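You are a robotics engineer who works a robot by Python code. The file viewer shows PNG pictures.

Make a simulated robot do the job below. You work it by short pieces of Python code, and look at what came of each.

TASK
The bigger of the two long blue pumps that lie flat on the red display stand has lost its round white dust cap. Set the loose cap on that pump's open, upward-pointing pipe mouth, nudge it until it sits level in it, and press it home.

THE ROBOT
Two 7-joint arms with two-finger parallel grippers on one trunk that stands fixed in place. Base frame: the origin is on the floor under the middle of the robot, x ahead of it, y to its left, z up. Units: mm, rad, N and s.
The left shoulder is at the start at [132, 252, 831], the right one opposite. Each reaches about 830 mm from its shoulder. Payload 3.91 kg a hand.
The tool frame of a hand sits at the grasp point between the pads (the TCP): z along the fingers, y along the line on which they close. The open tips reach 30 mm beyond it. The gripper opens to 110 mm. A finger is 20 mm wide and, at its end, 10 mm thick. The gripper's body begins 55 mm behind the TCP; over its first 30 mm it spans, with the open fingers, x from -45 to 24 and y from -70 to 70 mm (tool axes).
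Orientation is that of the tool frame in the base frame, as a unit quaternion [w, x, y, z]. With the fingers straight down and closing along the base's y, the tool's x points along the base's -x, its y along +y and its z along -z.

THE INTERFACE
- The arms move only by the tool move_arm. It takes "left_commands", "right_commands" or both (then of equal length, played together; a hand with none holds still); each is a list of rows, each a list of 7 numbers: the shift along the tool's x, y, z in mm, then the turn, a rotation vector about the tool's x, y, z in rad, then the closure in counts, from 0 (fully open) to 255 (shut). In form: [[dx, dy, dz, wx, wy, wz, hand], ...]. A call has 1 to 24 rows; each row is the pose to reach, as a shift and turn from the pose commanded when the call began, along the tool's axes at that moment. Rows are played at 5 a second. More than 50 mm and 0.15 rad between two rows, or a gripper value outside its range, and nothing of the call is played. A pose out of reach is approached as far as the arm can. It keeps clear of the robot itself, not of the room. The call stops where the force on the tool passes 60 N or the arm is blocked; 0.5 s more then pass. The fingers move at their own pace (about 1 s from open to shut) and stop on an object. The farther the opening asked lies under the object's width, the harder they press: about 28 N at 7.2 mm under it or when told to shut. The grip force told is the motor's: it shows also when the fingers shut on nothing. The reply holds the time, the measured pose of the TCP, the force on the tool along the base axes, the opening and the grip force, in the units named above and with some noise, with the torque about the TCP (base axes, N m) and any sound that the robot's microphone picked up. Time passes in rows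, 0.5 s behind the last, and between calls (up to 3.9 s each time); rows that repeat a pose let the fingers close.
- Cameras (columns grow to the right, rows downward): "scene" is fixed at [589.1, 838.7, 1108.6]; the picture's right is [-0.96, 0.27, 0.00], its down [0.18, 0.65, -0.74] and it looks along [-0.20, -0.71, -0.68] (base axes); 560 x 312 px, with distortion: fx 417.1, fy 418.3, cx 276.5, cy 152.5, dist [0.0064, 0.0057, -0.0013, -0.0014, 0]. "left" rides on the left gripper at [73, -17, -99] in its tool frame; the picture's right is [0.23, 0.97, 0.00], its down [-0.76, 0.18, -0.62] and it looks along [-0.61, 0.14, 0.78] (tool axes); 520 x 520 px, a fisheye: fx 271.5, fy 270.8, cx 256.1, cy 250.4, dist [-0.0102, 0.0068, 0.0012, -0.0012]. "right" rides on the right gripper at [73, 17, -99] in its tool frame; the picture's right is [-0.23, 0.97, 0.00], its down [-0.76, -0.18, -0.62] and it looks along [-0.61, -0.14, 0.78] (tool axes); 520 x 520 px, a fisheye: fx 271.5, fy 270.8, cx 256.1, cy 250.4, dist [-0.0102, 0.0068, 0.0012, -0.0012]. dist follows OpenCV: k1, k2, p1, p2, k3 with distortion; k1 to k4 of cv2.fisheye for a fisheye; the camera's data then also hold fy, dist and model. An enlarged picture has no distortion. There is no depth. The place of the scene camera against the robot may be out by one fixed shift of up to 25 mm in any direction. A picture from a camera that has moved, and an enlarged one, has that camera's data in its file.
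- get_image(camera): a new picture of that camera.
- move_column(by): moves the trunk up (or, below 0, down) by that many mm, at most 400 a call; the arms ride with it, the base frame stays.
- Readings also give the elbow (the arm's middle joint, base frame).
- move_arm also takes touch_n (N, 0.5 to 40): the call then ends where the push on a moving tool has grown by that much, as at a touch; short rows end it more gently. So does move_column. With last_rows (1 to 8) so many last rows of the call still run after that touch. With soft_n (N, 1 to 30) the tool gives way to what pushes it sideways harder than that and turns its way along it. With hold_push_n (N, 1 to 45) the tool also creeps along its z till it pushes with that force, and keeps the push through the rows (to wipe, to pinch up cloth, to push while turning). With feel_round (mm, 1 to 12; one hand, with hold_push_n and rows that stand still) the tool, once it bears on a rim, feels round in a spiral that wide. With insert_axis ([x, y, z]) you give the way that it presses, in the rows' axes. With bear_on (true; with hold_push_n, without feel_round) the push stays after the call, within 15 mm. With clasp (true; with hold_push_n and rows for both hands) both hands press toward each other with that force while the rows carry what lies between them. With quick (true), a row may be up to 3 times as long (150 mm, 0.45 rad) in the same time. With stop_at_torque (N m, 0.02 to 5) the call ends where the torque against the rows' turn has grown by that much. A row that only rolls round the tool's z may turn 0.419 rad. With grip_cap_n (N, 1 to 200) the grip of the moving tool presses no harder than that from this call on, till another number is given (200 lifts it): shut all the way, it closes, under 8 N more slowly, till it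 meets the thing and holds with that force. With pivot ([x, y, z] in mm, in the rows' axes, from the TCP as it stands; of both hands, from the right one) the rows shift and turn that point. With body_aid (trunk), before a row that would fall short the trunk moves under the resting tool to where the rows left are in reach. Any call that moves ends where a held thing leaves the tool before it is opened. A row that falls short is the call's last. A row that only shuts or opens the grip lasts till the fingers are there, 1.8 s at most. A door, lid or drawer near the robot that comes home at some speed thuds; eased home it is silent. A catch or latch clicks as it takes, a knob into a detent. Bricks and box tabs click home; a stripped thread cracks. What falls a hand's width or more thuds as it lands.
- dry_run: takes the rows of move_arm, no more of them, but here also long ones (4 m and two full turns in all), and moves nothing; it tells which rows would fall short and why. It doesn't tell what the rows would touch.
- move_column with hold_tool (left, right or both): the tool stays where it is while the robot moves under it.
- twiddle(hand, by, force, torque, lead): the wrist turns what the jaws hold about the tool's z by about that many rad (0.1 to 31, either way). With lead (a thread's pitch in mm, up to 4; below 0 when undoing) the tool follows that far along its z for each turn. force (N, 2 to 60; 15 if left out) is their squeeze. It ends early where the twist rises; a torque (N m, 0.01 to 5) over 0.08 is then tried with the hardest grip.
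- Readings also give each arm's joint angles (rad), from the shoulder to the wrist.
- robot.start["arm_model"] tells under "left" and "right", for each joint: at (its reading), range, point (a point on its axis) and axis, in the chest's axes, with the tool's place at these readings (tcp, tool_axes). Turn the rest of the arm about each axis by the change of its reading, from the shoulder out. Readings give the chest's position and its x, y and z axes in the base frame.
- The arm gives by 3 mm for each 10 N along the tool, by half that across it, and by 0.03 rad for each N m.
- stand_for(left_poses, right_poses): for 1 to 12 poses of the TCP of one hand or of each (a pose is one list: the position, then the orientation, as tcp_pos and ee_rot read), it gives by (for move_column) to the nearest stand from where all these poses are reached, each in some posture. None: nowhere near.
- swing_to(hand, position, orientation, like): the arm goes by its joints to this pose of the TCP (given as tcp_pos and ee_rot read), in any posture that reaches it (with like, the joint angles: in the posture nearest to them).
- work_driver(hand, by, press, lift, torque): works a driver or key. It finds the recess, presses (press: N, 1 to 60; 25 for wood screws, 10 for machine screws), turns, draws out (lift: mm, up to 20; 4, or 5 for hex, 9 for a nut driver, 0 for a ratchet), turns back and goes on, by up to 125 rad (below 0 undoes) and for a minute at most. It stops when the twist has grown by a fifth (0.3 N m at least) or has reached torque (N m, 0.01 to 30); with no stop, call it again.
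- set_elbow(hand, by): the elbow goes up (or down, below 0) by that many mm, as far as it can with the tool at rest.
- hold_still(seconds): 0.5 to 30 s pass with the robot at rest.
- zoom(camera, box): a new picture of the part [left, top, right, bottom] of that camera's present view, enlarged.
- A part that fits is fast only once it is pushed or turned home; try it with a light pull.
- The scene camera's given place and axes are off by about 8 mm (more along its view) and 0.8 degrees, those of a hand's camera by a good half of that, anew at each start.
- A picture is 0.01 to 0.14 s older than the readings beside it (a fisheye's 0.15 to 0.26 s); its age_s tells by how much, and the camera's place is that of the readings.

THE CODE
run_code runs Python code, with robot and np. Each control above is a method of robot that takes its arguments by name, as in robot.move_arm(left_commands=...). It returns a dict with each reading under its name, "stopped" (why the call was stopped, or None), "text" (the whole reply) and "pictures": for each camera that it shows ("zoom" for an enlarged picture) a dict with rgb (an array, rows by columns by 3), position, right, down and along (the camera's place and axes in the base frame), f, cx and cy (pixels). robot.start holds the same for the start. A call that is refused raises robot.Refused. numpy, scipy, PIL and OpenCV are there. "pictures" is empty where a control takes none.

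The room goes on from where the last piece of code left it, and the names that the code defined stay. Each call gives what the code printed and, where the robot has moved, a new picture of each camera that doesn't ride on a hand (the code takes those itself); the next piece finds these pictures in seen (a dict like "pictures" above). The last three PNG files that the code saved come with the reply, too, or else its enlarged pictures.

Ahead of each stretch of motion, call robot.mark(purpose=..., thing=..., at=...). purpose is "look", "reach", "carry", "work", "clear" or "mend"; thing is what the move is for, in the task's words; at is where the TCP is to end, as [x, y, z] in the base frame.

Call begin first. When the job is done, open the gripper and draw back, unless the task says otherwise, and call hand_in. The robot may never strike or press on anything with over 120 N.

Request:
begin()

```text
The code runs in /workdir/runs/start0.
t: 0.0
left_tcp_pos: [397.4, 402.5, 799.2]
left_ee_rot: [-0.001, -0.001, 1.0, 0.0]
left_force: [0.6, 0.3, -0.4]
left_torque: [0.0, -0.02, -0.03]
left_opening: 110.1
left_gripper_force: 0.1
left_joint angles: [0.857, 1.773, 0.363, 2.204, -1.14, 1.789, -2.429]
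left_elbow: [154.5, 572.8, 912.0]
right_tcp_pos: [555.5, 25.1, 727.0]
right_ee_rot: [0.0, 0.0, 1.0, 0.001]
right_force: [0.3, 0.1, 0.9]
right_torque: [0.0, 0.0, 0.02]
right_opening: 109.9
right_gripper_force: 0.1
right_joint angles: [2.405, 0.12, -1.377, 1.475, -1.539, 1.775, -1.778]
right_elbow: [463.8, -262.6, 855.2]
trunk travel left (down, up): [-101.0, 413.0]
chest position: [118.5, -0.4, 845.2]
chest axes: [[0.709, 0.0001, -0.7052], [-0.0002, 1.0, 0.0], [0.7052, 0.0001, 0.709]]
at 0 s; pictures: scene
```

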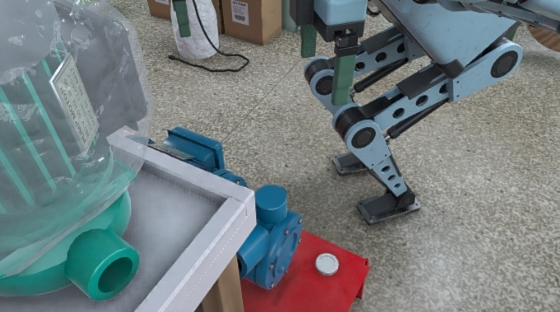

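```python
from PIL import Image
import cv2, json
def save(p,name,scale=1):
    im=Image.fromarray(p['rgb'])
    if scale!=1: im=im.resize((int(im.width*scale),int(im.height*scale)),Image.LANCZOS)
    im.save(name)
print(robot.start.keys())
print(robot.start['arm_model'])
P={}
for c in ['left','right']:
    r=robot.get_image(camera=c)
    p=r['pictures'][c]; P[c+'0']=p
    print({k:v for k,v in p.items() if k!='rgb'})
    save(p,c+'0.png',2)
r=robot.zoom(camera='scene',box=[140,110,400,312])
p=r['pictures']['zoom']; P['sz0']=p
print({k:v for k,v in p.items() if k!='rgb'},p['rgb'].shape)
save(p,'sz0.png')
```

```text
dict_keys(['stopped', 'text', 't', 'left_tcp_pos', 'left_ee_rot', 'left_force', 'left_torque', 'left_opening', 'left_gripper_force', 'left_joint angles', 'left_elbow', 'right_tcp_pos', 'right_ee_rot', 'right_force', 'right_torque', 'right_opening', 'right_gripper_force', 'right_joint angles', 'right_elbow', 'trunk travel left (down, up)', 'chest position', 'chest axes', 'pictures', 'arm_model'])
{'left': {'at': [0.85748, 1.77378, 0.36268, 2.20435, -1.139, 1.78914, -2.42985], 'range': [[-1.15192, 2.96706], [-0.40143, 2.56563], [-2.56563, 2.56563], [0.03491, 2.51327], [-2.86234, 2.86234], [-2.00713, 2.00713], [-3.00197, 3.00197]], 'point': [[20.0, 182.0, 0.0], [20.0, 252.0, 0.0], [4.8, 349.8, 13.2], [-20.3, 575.8, 71.9], [18.8, 535.6, 158.1], [96.4, 402.4, 299.1], [135.2, 402.4, 260.1]], 'axis': [[0.0, -1.0, 0.0], [0.6543, 0.0, 0.7562], [0.1524, -0.9795, -0.1319], [0.9246, 0.1884, -0.331], [-0.3715, 0.6375, -0.675], [0.4631, 0.7573, 0.4604], [-0.7052, 0.0001, 0.7091]], 'slides': [False, False, False, False, False, False, False], 'tcp': [230.4, 402.4, 164.3], 'tool_axes': [[-0.7091, -0.0002, -0.7052], [0.0, 1.0, -0.0002], [0.7052, -0.0001, -0.7091]]}, 'right': {'at':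 [2.40437, 0.12043, -1.37706, 1.4755, -1.53868, 1.77465, -1.77832], 'range': [[-1.15192, 2.96706], [-0.40143, 2.56563], [-2.56563, 2.56563], [0.03491, 2.51327], [-2.86234, 2.86234], [-2.00713, 2.00713], [-3.00197, 3.00197]], 'point': [[20.0, -182.0, 0.0], [20.0, -252.0, 0.0], [86.6, -264.0, 73.4], [240.2, -262.8, 251.1], [260.4, -174.9, 300.5], [260.5, 25.3, 360.2], [299.2, 25.3, 321.2]], 'axis': [[0.0, -1.0, 0.0], [0.7404, 0.0, -0.6722], [0.6673, -0.1201, 0.735], [-0.7421, -0.1911, 0.6425], [0.0005, 0.9583, 0.2857], [-0.6939, 0.206, -0.69], [0.7051, -0.0002, -0.7091]], 'slides': [False, False, False, False, False, False, False], 'tcp': [394.4, 25.2, 225.5], 'tool_axes': [[-0.7091, 0.0, -0.7051], [0.0001, 1.0, -0.0001], [0.7051, -0.0002, -0.7091]]}}
{'position': array([324.2, 386.2, 899.3]), 'right': array([-2.274e-01,  9.738e-01, -7.000e-04]), 'down': array([0.7618, 0.1784, 0.6229]), 'along': array([ 0.6067,  0.1411, -0.7823]), 'f': 271.5, 'cx': 256.1, 'cy': 250.4, 'fy': 270.8, 'dist': array([-0.0102,  0.0068,  0.0012, -0.0012]), 'model': 'fisheye', 'age_s': 0.232}
{'position': array([483.8,  42.1, 824.5]), 'right': array([ 0.2271,  0.9739, -0.0013]), 'down': array([ 0.7624, -0.1769,  0.6223]), 'along': array([ 0.6058, -0.1424, -0.7827]), 'f': 271.5, 'cx': 256.1, 'cy': 250.4, 'fy': 270.8, 'dist': array([-0.0102,  0.0068,  0.0012, -0.0012]), 'model': 'fisheye', 'age_s': 0.242}
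{'position': array([ 589.1,  838.7, 1108.6]), 'right': array([-0.9619,  0.2735,  0.    ]), 'down': array([ 0.185 ,  0.6507, -0.7365]), 'along': array([-0.2014, -0.7084, -0.6765]), 'f': 645.5, 'cx': 289.7, 'cy': 65.4, 'age_s': 0.126} (312, 560, 3)
at 0 s; pictures: left0.png, right0.png, sz0.png
```

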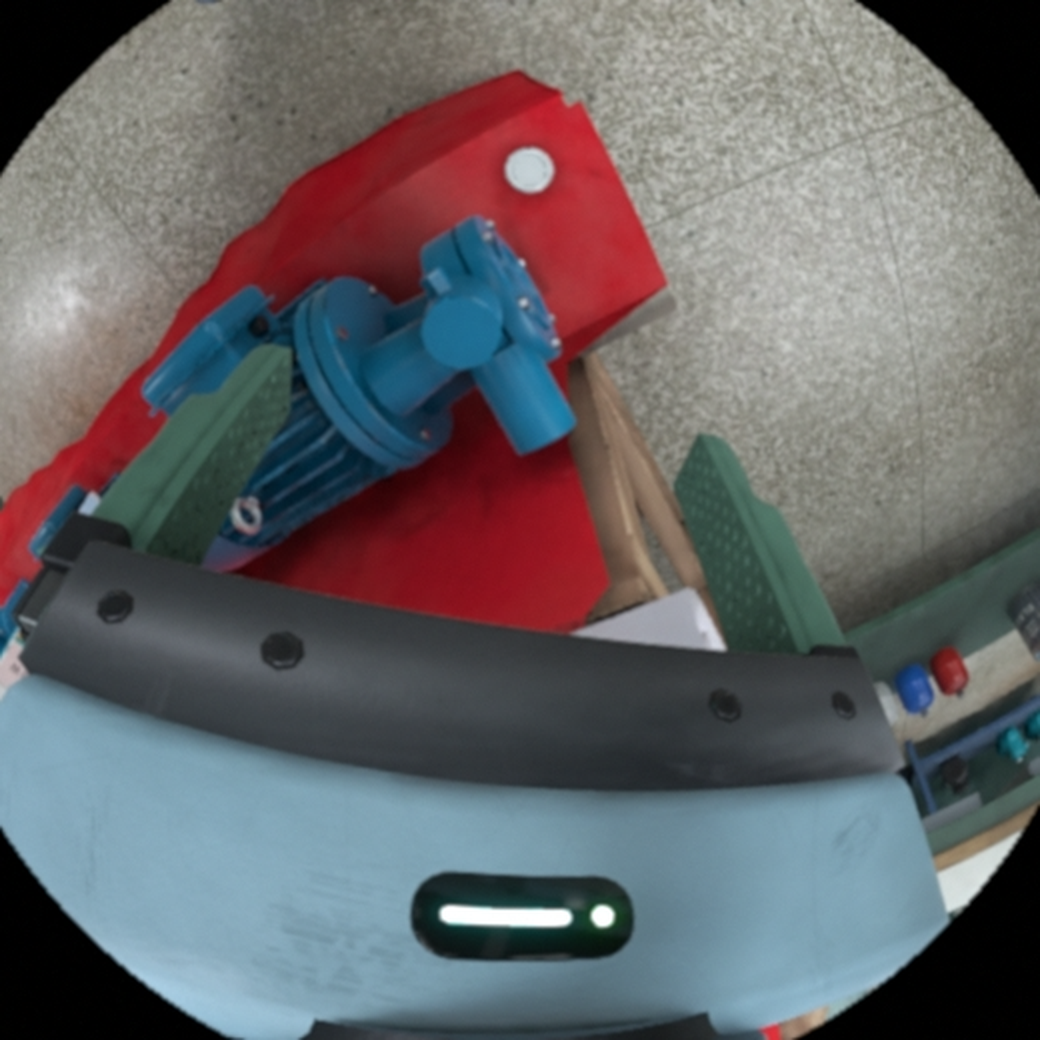

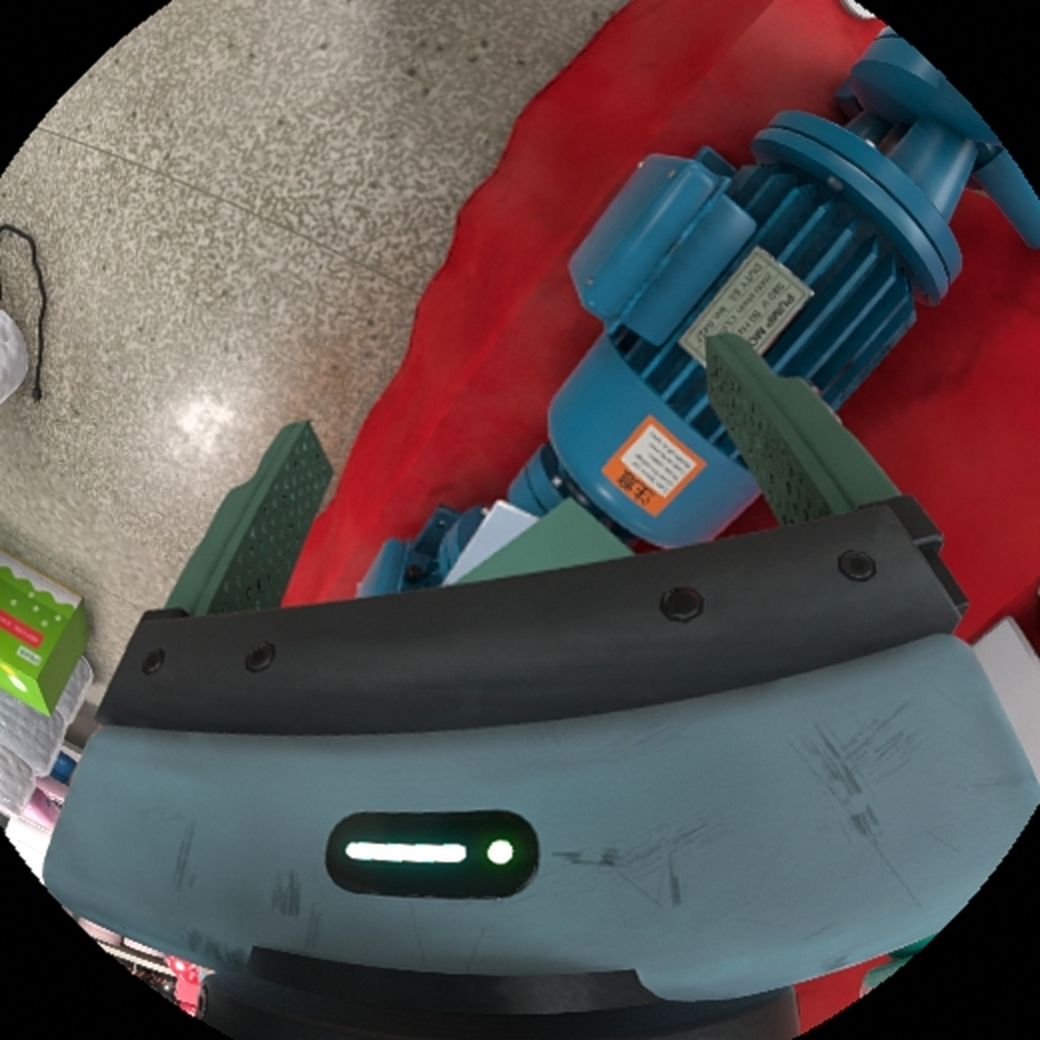

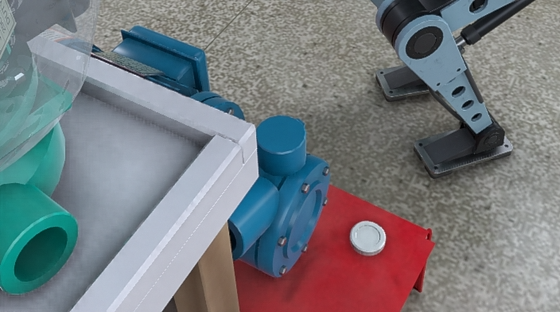

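```python
def zoom(cam,box,name,scale=1):
    r=robot.zoom(camera=cam,box=box)
    p=r['pictures']['zoom']; P[name]=p
    print(name,{k:v for k,v in p.items() if k!='rgb'},p['rgb'].shape)
    save(p,name+'.png',scale)
    return p
zoom('scene',[230,175,320,235],'s_pipe',2)
zoom('scene',[290,240,370,290],'s_cap',2)
zoom('left',[190,120,280,210],'l_pipe',2)
```

```text
s_pipe {'position': array([ 589.1,  838.7, 1108.6]), 'right': array([-0.9619,  0.2735,  0.    ]), 'down': array([ 0.185 ,  0.6507, -0.7365]), 'along': array([-0.2014, -0.7084, -0.6765]), 'f': 2170.8, 'cx': 287.4, 'cy': -116.7, 'age_s': 0.126} (312, 560, 3)
s_cap {'position': array([ 589.1,  838.7, 1108.6]), 'right': array([-0.9619,  0.2735,  0.    ]), 'down': array([ 0.185 ,  0.6507, -0.7365]), 'along': array([-0.2014, -0.7084, -0.6765]), 'f': 2606.4, 'cx': -55.0, 'cy': -545.8, 'age_s': 0.126} (312, 560, 3)
l_pipe {'position': array([324.2, 386.2, 899.3]), 'right': array([-2.274e-01,  9.738e-01, -7.000e-04]), 'down': array([0.7618, 0.1784, 0.6229]), 'along': array([ 0.6067,  0.1411, -0.7823]), 'f': 1349.4, 'cx': 377.7, 'cy': 723.3, 'age_s': 0.232} (520, 520, 3)
at 0 s; pictures: s_pipe.png, s_cap.png, l_pipe.png
```

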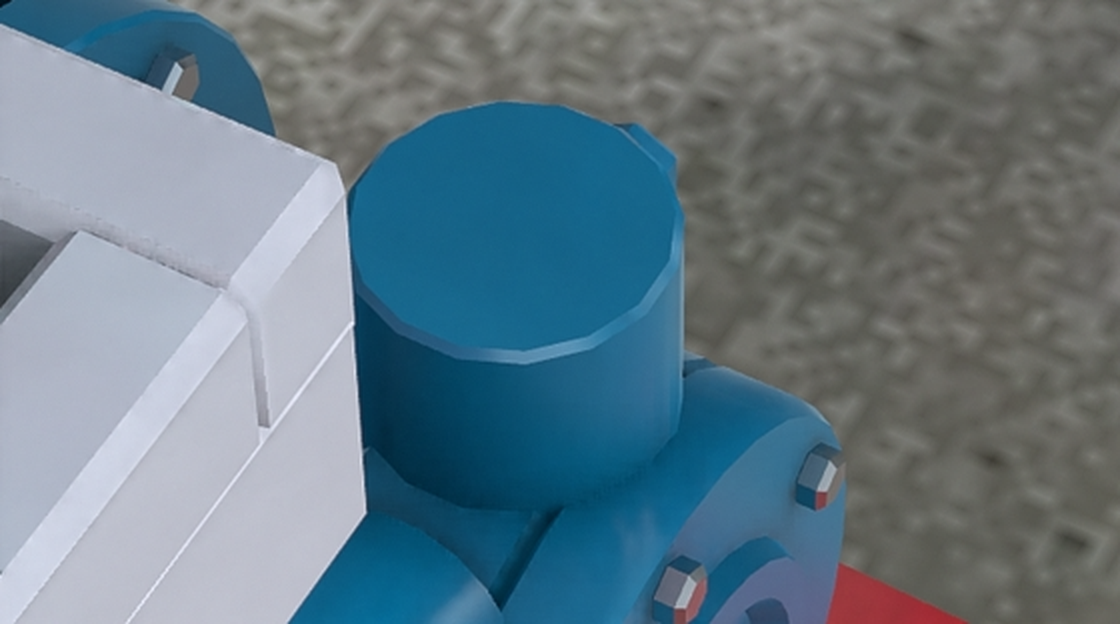

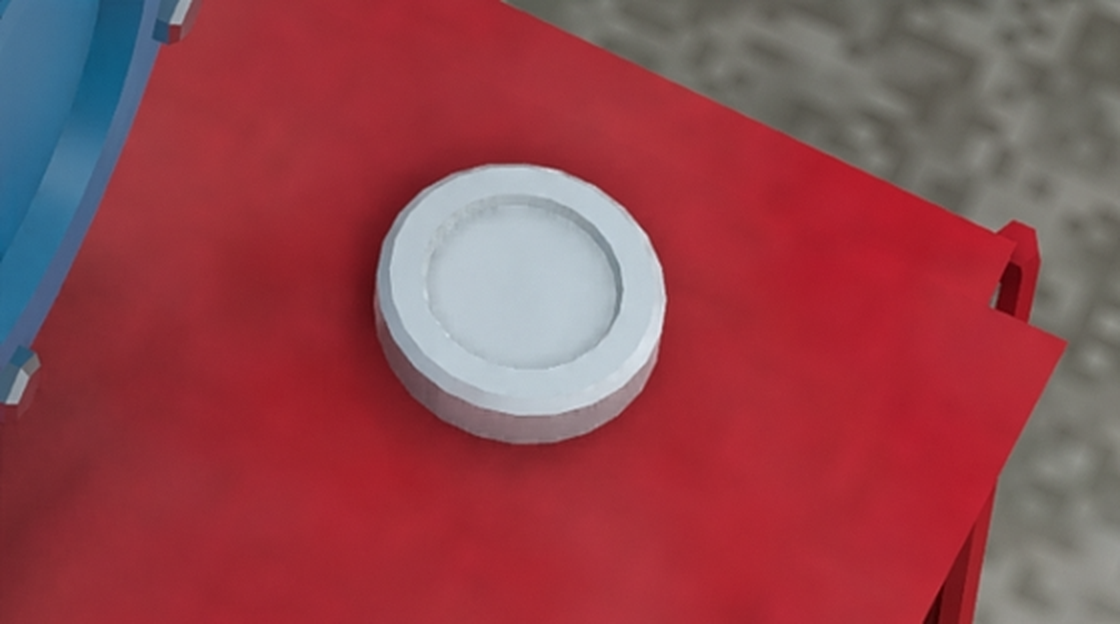

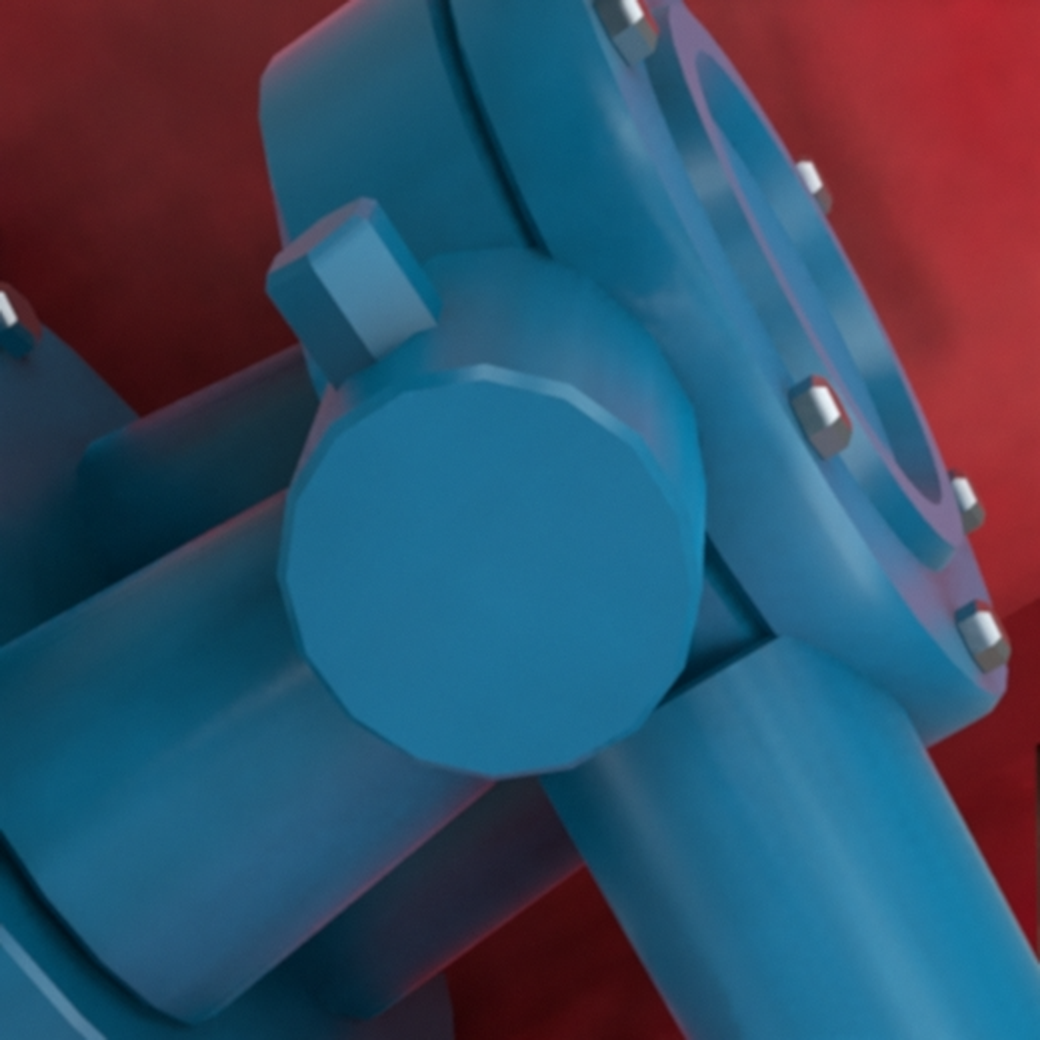

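```python
zoom('left',[230,50,300,120],'l_cap',2)
zoom('right',[150,200,330,330],'r_p2',2)
zoom('right',[390,0,490,90],'r_pipe',2)
```

```text
l_cap {'position': array([324.2, 386.2, 899.3]), 'right': array([-2.274e-01,  9.738e-01, -7.000e-04]), 'down': array([0.7618, 0.1784, 0.6229]), 'along': array([ 0.6067,  0.1411, -0.7823]), 'f': 1285.5, 'cx': 206.2, 'cy': 1193.6, 'age_s': 0.232} (520, 520, 3)
r_p2 {'position': array([483.8,  42.1, 824.5]), 'right': array([ 0.2271,  0.9739, -0.0013]), 'down': array([ 0.7624, -0.1769,  0.6223]), 'along': array([ 0.6058, -0.1424, -0.7827]), 'f': 728.1, 'cx': 310.0, 'cy': 215.5, 'age_s': 0.242} (520, 520, 3)
r_pipe {'position': array([483.8,  42.1, 824.5]), 'right': array([ 0.2271,  0.9739, -0.0013]), 'down': array([ 0.7624, -0.1769,  0.6223]), 'along': array([ 0.6058, -0.1424, -0.7827]), 'f': 342.1, 'cx': -214.0, 'cy': 733.5, 'age_s': 0.242} (520, 520, 3)
at 0 s; pictures: l_cap.png, r_p2.png, r_pipe.png
```

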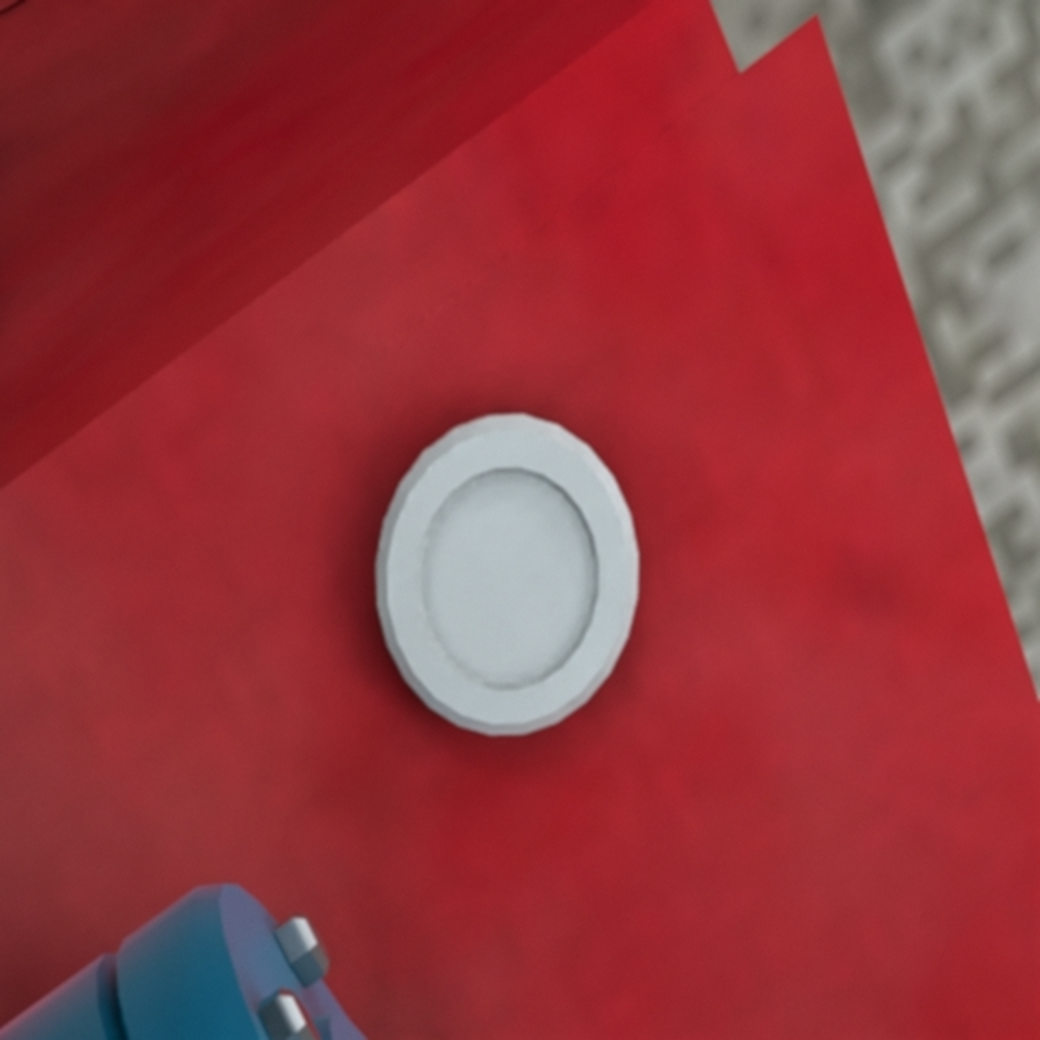

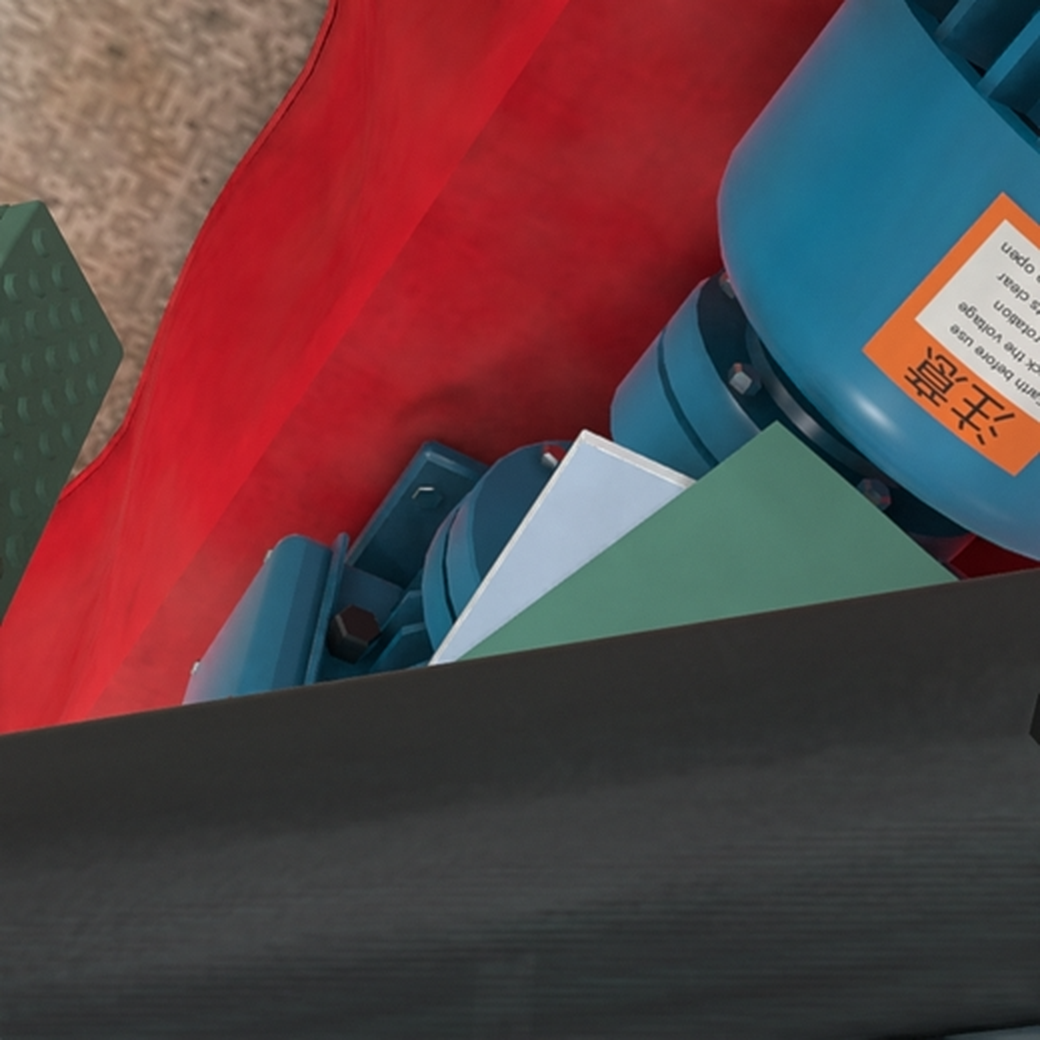

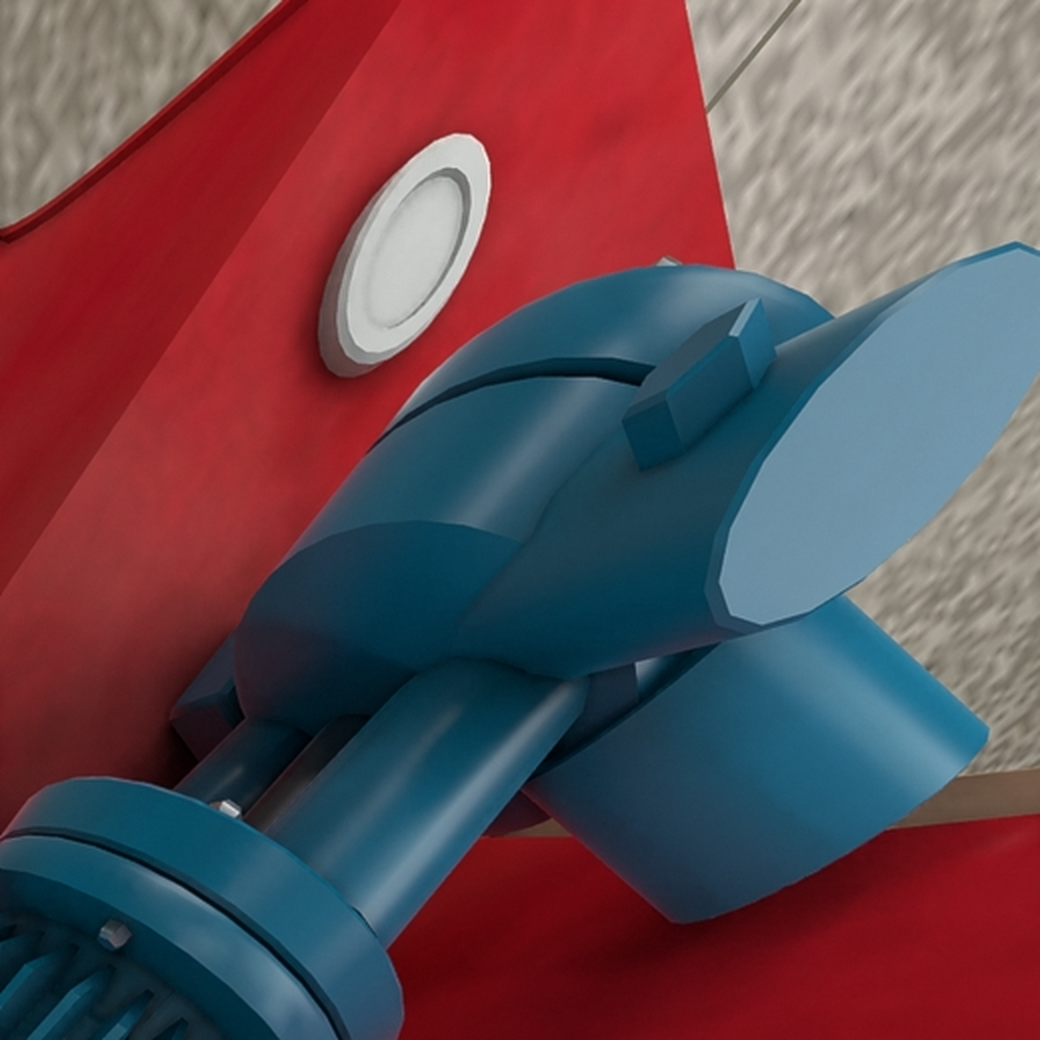

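```python
def ray(p,u,v):
    if p.get('model')=='fisheye':
        K=np.array([[p['f'],0,p['cx']],[0,p['fy'],p['cy']],[0,0,1]])
        x,y=cv2.fisheye.undistortPoints(np.array([[[u,v]]],float),K,np.array(p['dist'],float))[0,0]
    elif 'dist' in p:
        K=np.array([[p['f'],0,p['cx']],[0,p['fy'],p['cy']],[0,0,1]])
        x,y=cv2.undistortPoints(np.array([[[u,v]]],float),K,np.array(p['dist'],float))[0,0]
    else:
        x=(u-p['cx'])/p['f']; y=(v-p['cy'])/p['f']
    d=x*np.array(p['right'])+y*np.array(p['down'])+np.array(p['along'])
    return np.array(p['position'],float),d/np.linalg.norm(d)
def r2(name,u,v,s=2):
    return ray(P[name],(u+0.5)/s-0.5,(v+0.5)/s-0.5)
def tri(rays):
    A=np.zeros((3,3));b=np.zeros(3)
    for o,d in rays:
        M=np.eye(3)-np.outer(d,d);A+=M;b+=M@o
    X=np.linalg.solve(A,b)
    return X,[round(float(np.linalg.norm(np.cross(X-o,d))),1) for o,d in rays]
def atz(r,z):
    o,d=r; return o+d*(z-o[2])/d[2]
np.set_printoptions(precision=3,suppress=True)
cap=[r2('s_cap',524,281),r2('l_cap',510,576),r2('r_pipe',414,248)]
pipe=[r2('s_pipe',515,226),r2('l_pipe',490,576),r2('r_pipe',895,432)]
for n,rs in (('cap',cap),('pipe',pipe)):
    print(n,tri(rs),tri(rs[:2]),tri(rs[1:]),tri([rs[0],rs[2]]))
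zc=tri(cap)[0][2]; zp=tri(pipe)[0][2]
print('cap d',np.linalg.norm(atz(r2('l_cap',376,576),zc)-atz(r2('l_cap',640,576),zc)),np.linalg.norm(atz(r2('s_cap',377,285),zc)-atz(r2('s_cap',666,295),zc)))
print('pipe d',np.linalg.norm(atz(r2('l_pipe',278,572),zp)-atz(r2('l_pipe',703,572),zp)),np.linalg.norm(atz(r2('s_pipe',347,230),zp)-atz(r2('s_pipe',686,230),zp)))
```

```text
cap (array([355.142, 400.802, 338.815]), [7.5, 9.7, 8.4]) (array([354.323, 407.435, 360.523]), [3.6, 3.6]) (array([354.746, 411.736, 313.13 ]), [1.2, 1.2]) (array([356.801, 394.279, 339.861]), [5.6, 5.6])
pipe (array([464.239, 371.74 , 548.135]), [8.5, 10.4, 5.7]) (array([462.023, 377.967, 561.666]), [7.0, 7.0]) (array([466.077, 381.31 , 533.22 ]), [0.8, 0.8]) (array([465.355, 361.963, 549.606]), [1.1, 1.1])
cap d 47.124504527392794 48.82928403527954
pipe d 56.19157887337324 57.962641631041016
at 0 s; pictures: none, as the robot has not moved
```

```python
P['scene0']=robot.start['pictures']['scene']
print(tri([r2('left0',695,590),r2('s_pipe',335,163)]))
zoom('scene',[310,250,346,280],'s_cap2',2)
zoom('right',[412,0,446,18],'r_cap2',2)
zoom('left',[270,160,390,340],'l_tray',2)
```

```text
(array([509.9  , 512.575, 727.637]), [16.8, 16.8])
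s_cap2 {'position': array([ 589.1,  838.7, 1108.6]), 'right': array([-0.962,  0.274,  0.   ]), 'down': array([ 0.185,  0.651, -0.737]), 'along': array([-0.201, -0.708, -0.676]), 'f': 4341.6, 'cx': -257.0, 'cy': -1012.5, 'age_s': 0.126} (312, 560, 3)
r_cap2 {'position': array([483.8,  42.1, 824.5]), 'right': array([ 0.227,  0.974, -0.001]), 'down': array([ 0.762, -0.177,  0.622]), 'along': array([ 0.606, -0.142, -0.783]), 'f': 431.3, 'cx': -405.0, 'cy': 924.6, 'age_s': 0.242} (520, 520, 3)
l_tray {'position': array([324.2, 386.2, 899.3]), 'right': array([-0.227,  0.974, -0.001]), 'down': array([0.762, 0.178, 0.623]), 'along': array([ 0.607,  0.141, -0.782]), 'f': 685.3, 'cx': 49.4, 'cy': 261.0, 'age_s': 0.232} (520, 520, 3)
at 0 s; pictures: s_cap2.png, r_cap2.png, l_tray.png
```

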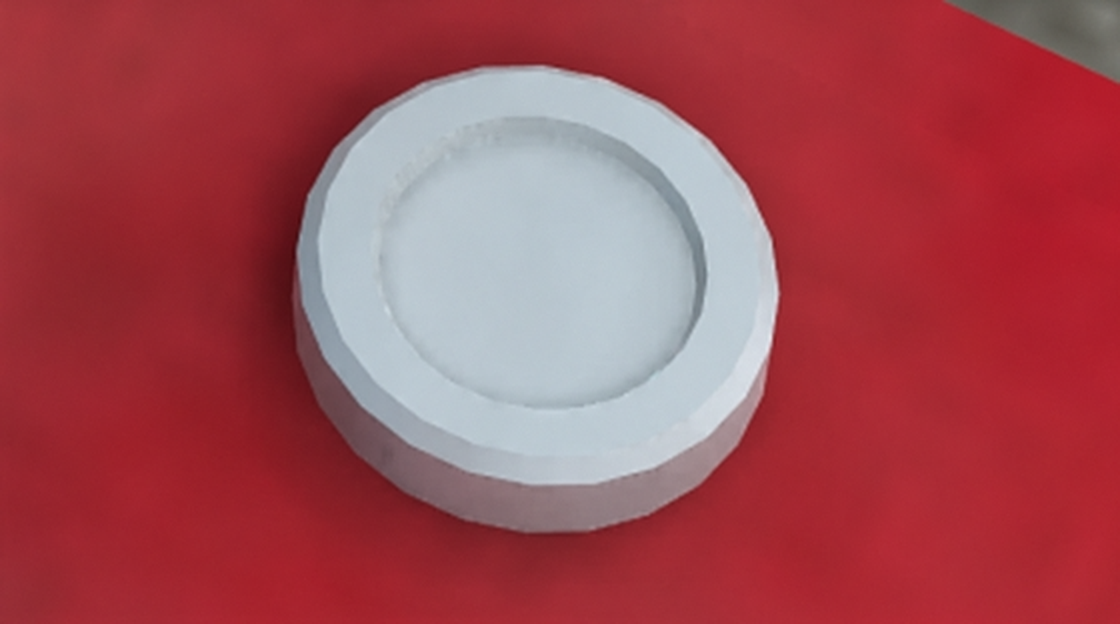

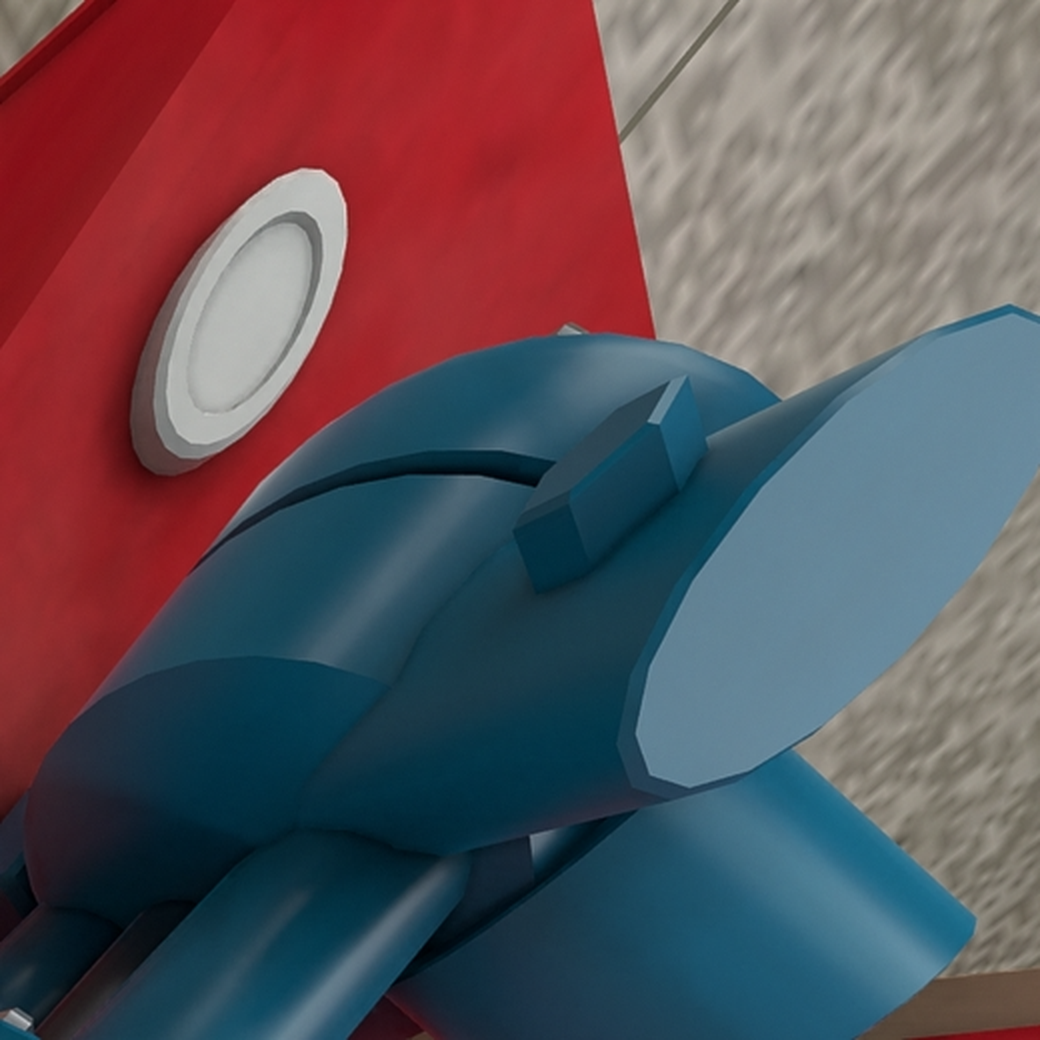

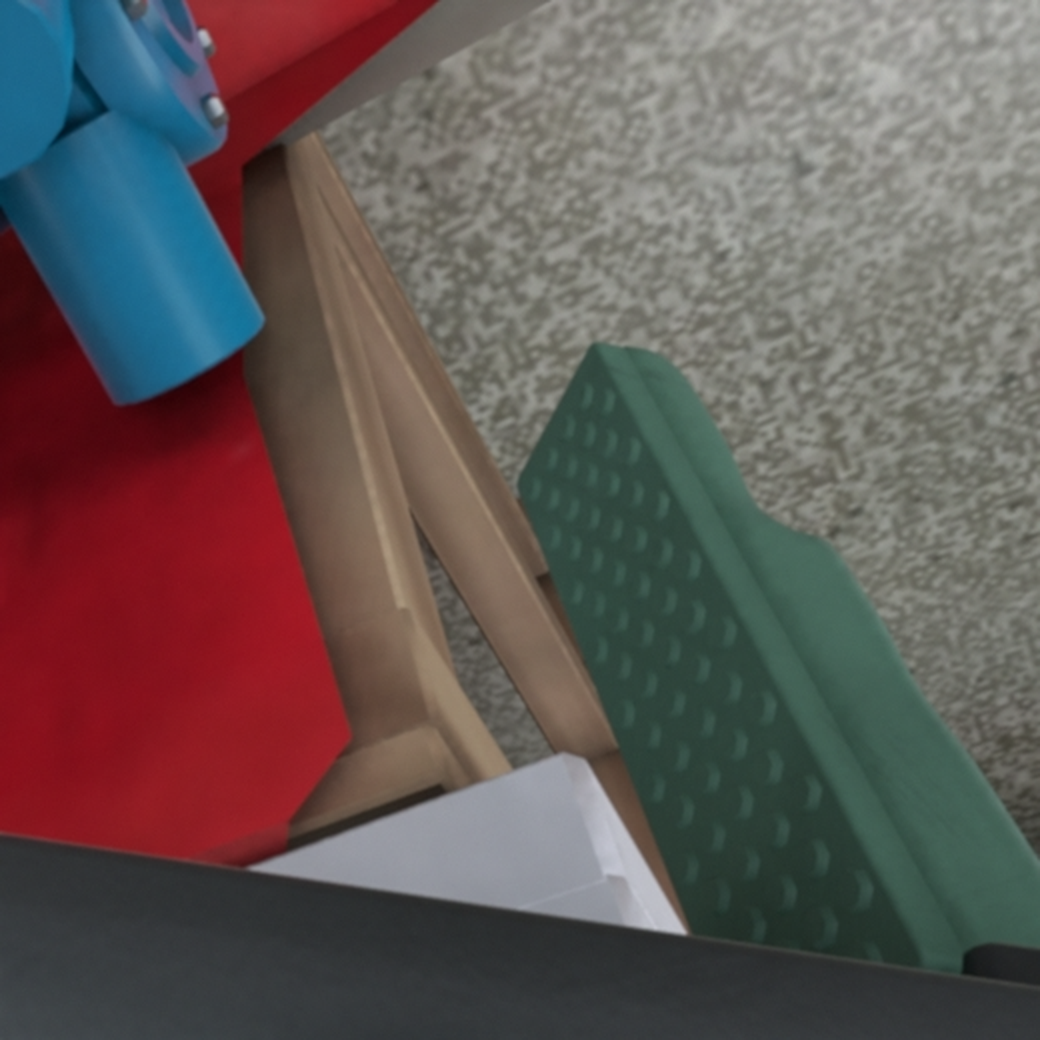

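```python
from scipy.optimize import least_squares
from scipy.spatial.transform import Rotation as Rot
Xc=tri(cap[1:])[0]; Xp=tri(pipe[1:])[0]
def res(s):
    return np.concatenate([np.cross(X-(r[0]+s),r[1]) for X,r in ((Xc,cap[0]),(Xp,pipe[0]))]+[0.1*s])
sh=least_squares(res,np.zeros(3)).x; print(sh,res(sh))
def rs(name,u,v,s=2):
    o,d=r2(name,u,v,s); return o+sh,d
print('tray bottom corner',tri([r2('l_tray',575,757),rs('s_pipe',365,513)]))
print('tray seam',tri([r2('l_tray',612,877),rs('s_pipe',353,323)]))
# bolts
print('bolt top',tri([r2('l_pipe',828,412),rs('s_pipe',684,594)]))
print('bolt near',tri([r2('l_pipe',636,20),rs('s_pipe',822,482)]))
for z in (400,420,440):
    print(z,'volute near edge',atz(r2('l_cap',228,884),z),atz(r2('l_cap',120,950),z),atz(r2('left0',421,250),z),'far',atz(r2('l_pipe',1000,700),z))
print('stand corner',atz(r2('l_cap',742,72),302),atz(r2('l_cap',0,490),302),atz(r2('left0',667,285),302))
X=tri([r2('l_tray',575,757),rs('s_pipe',365,513)])[0]
for z in (700,720,740,760): print(z,atz(rs('s_pipe',335,163),z),atz(rs('scene0',125,127,1),z),atz(rs('scene0',160,311,1),z))
```

```text
[  5.202  24.166 -13.015] [-1.559  2.355 -0.881  1.415 -1.964  1.359  0.52   2.417 -1.301]
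tray bottom corner (array([532.294, 549.05 , 683.936]), [1.5, 1.5])
tray seam (array([532.456, 547.952, 717.534]), [1.7, 1.7])
bolt top (array([450.894, 426.89 , 479.282]), [0.2, 0.2])
bolt near (array([411.13 , 387.567, 448.112]), [0.1, 0.1])
400 volute near edge [401.497 371.71  400.   ] [415.448 355.461 400.   ] [443.526 327.512 400.   ] far [520.43 480.22 400.  ]
420 volute near edge [398.401 372.29  420.   ] [411.793 356.692 420.   ] [438.747 329.863 420.   ] far [512.57  476.454 420.   ]
440 volute near edge [395.304 372.871 440.   ] [408.138 357.924 440.   ] [433.967 332.214 440.   ] far [504.71  472.688 440.   ]
stand corner [275.933 432.913 302.   ] [363.118 315.517 302.   ] [439.911 593.228 302.   ]
700 [524.462 509.548 700.   ] [679.348 332.595 700.   ] [650.871 640.01  700.   ]
720 [527.993 527.411 720.   ] [675.048 359.405 720.   ] [648.011 651.278 720.   ]
740 [531.524 545.274 740.   ] [670.748 386.214 740.   ] [645.151 662.545 740.   ]
760 [535.055 563.137 760.   ] [666.448 413.024 760.   ] [642.291 673.812 760.   ]
at 0 s; pictures: none, as the robot has not moved
```

```python
zoom('scene',[250,0,430,110],'s_grip',2)
zoom('scene',[215,180,350,300],'s_head',2)
zoom('left',[190,60,310,200],'l_head',2)
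```

```text
s_grip {'position': array([ 589.1,  838.7, 1108.6]), 'right': array([-0.962,  0.274,  0.   ]), 'down': array([ 0.185,  0.651, -0.737]), 'along': array([-0.201, -0.708, -0.676]), 'f': 1187.9, 'cx': 99.0, 'cy': 432.1, 'age_s': 0.126} (312, 560, 3)
s_head {'position': array([ 589.1,  838.7, 1108.6]), 'right': array([-0.962,  0.274,  0.   ]), 'down': array([ 0.185,  0.651, -0.737]), 'along': array([-0.201, -0.708, -0.676]), 'f': 1085.4, 'cx': 264.1, 'cy': -71.5, 'age_s': 0.126} (312, 560, 3)
l_head {'position': array([324.2, 386.2, 899.3]), 'right': array([-0.227,  0.974, -0.001]), 'down': array([0.762, 0.178, 0.623]), 'along': array([ 0.607,  0.141, -0.782]), 'f': 758.1, 'cx': 281.9, 'cy': 662.8, 'age_s': 0.232} (520, 520, 3)
at 0 s; pictures: s_grip.png, s_head.png, l_head.png
```

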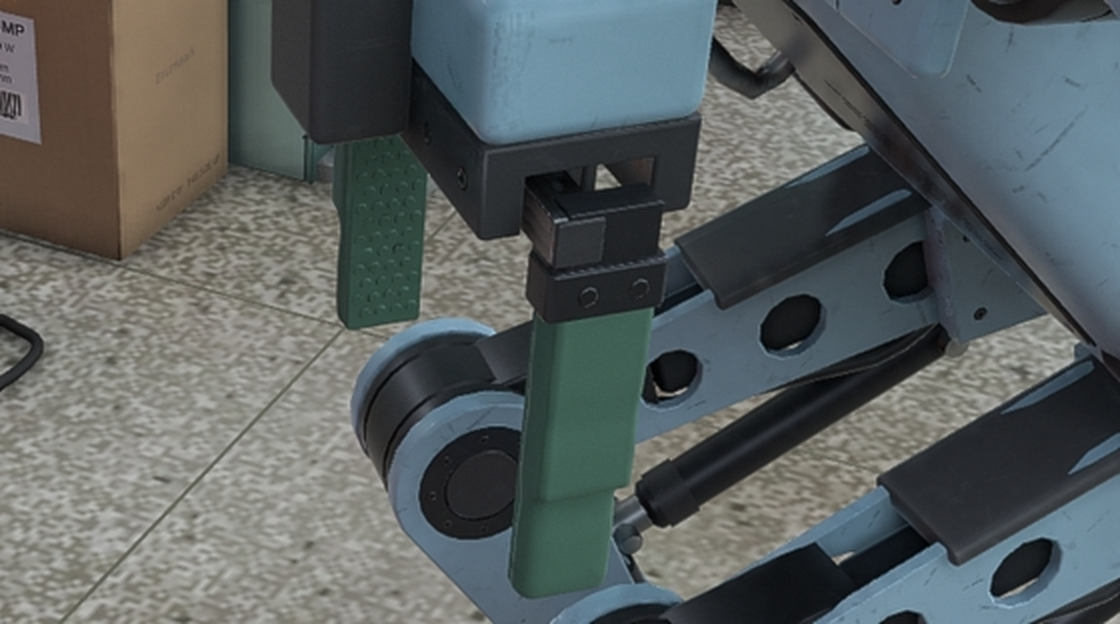

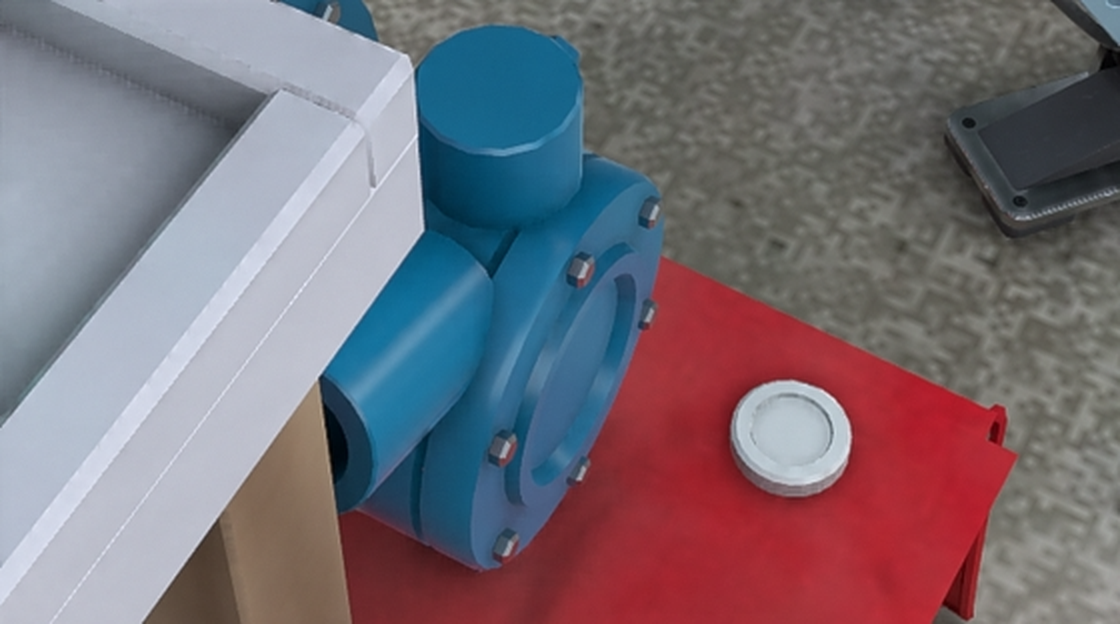

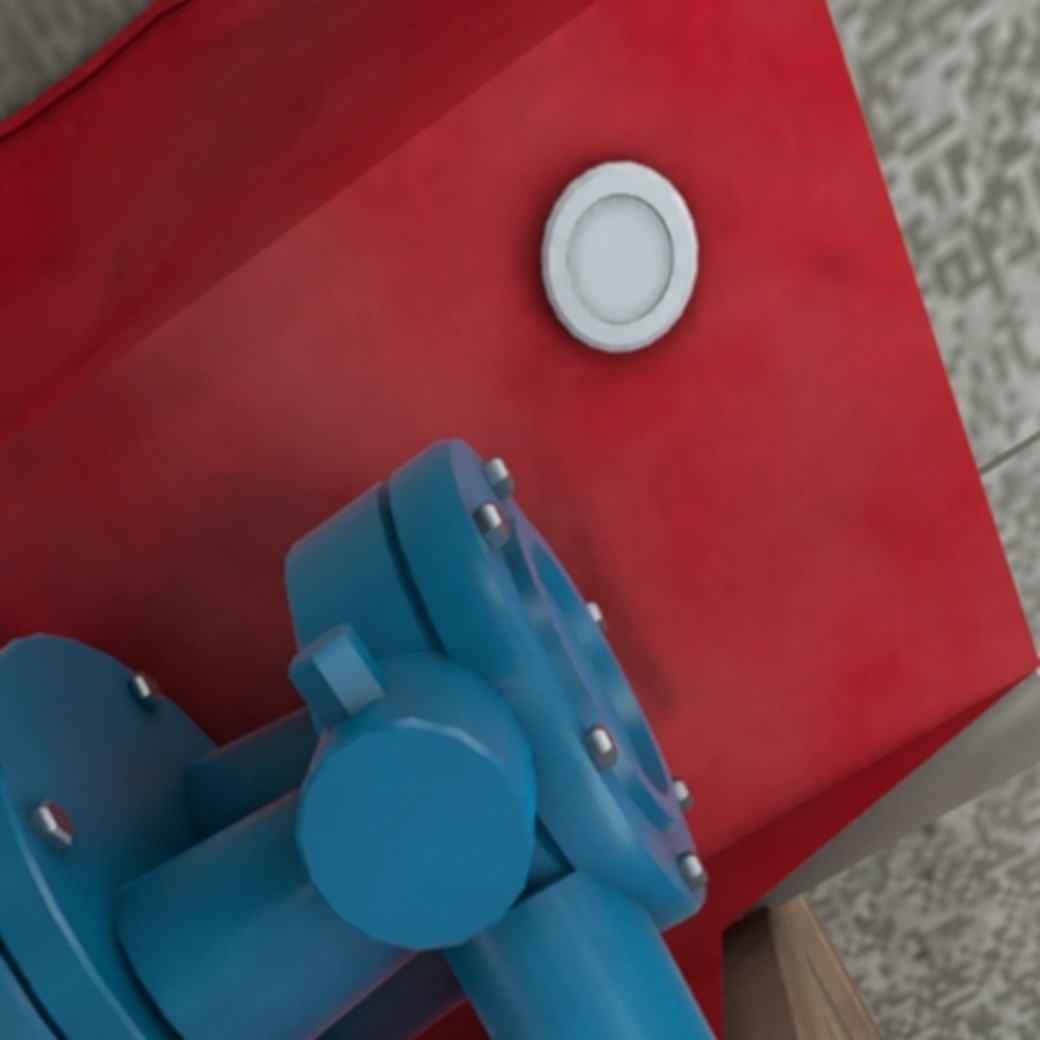

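```python
B=[]
for a,b in [((603,745),(582,270)),((493,524),(651,212)),((501,476),(648,314)),((597,615),(580,469)),((683,794),(506,545)),((694,869),(503,448))]:
    X,e=tri([r2('l_head',*a),rs('s_head',*b)]);B.append(X);print(X,e)
B=np.array(B);c=B.mean(0);n=np.linalg.svd(B-c)[2][2];print(c,n,(Xc-c)@n)
def q2R(q): return Rot.from_quat([q[1],q[2],q[3],q[0]])
def R2q(R):
    x,y,z,w=R.as_quat(); return [float(w),float(x),float(y),float(z)]
Rdown=Rot.from_matrix(np.diag([-1.,1,-1]))
def ori(yaw,tilt=0): return Rot.from_euler('z',yaw,degrees=True)*Rdown*Rot.from_euler('y',tilt,degrees=True)
def row(p0,R0,p,R,g):
    return [float(v) for v in list(R0.inv().apply(np.array(p)-p0))+list((R0.inv()*R).as_rotvec())]+[float(g)]
cp=np.array(robot.start['left_tcp_pos'],float); cR=q2R(robot.start['left_ee_rot'])
for tilt in (0,-10):
    R=ori(-45,tilt); print(R.as_matrix())
    rows=[row(cp,cR,p,R,80) for p in ([350,416,560],[352,414,440],[355,411,335],[352,414,560],[466,381,600],[466,381,560])]
    print(robot.dry_run(left_commands=rows)['text'])
```

```text
[451.121 426.43  479.306] [0.2, 0.2]
[411.204 386.516 448.606] [0.1, 0.1]
[410.138 386.483 384.1  ] [0.2, 0.2]
[449.2   426.106 350.919] [0.2, 0.2]
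[490.294 466.316 381.698] [0.2, 0.2]
[491.075 466.222 445.527] [0.4, 0.4]
[450.505 426.346 415.026] [ 0.706 -0.708 -0.009] -56.2885279181066
[[-0.707  0.707  0.   ]
 [ 0.707  0.707  0.   ]
 [ 0.     0.    -1.   ]]
left hand would fall short: row 1, 2, 3, 4, 5, 6 (row 1: joint 7 at its end (1 is at the shoulder); short by 72.0 mm and 0.244 rad; another posture of the arm reaches the last pose; with body_aid the robot looks for a place from which the rows are in reach)
[[-0.696  0.707  0.123]
 [ 0.696  0.707 -0.123]
 [-0.174 -0.    -0.985]]
left hand would fall short: row 1, 2, 3, 4, 5, 6 (row 1: joint 7 at its end (1 is at the shoulder); short by 89.0 mm and 0.279 rad; another posture of the arm reaches the last pose; with body_aid the robot looks for a place from which the rows are in reach)
at 0 s; pictures: scene
```

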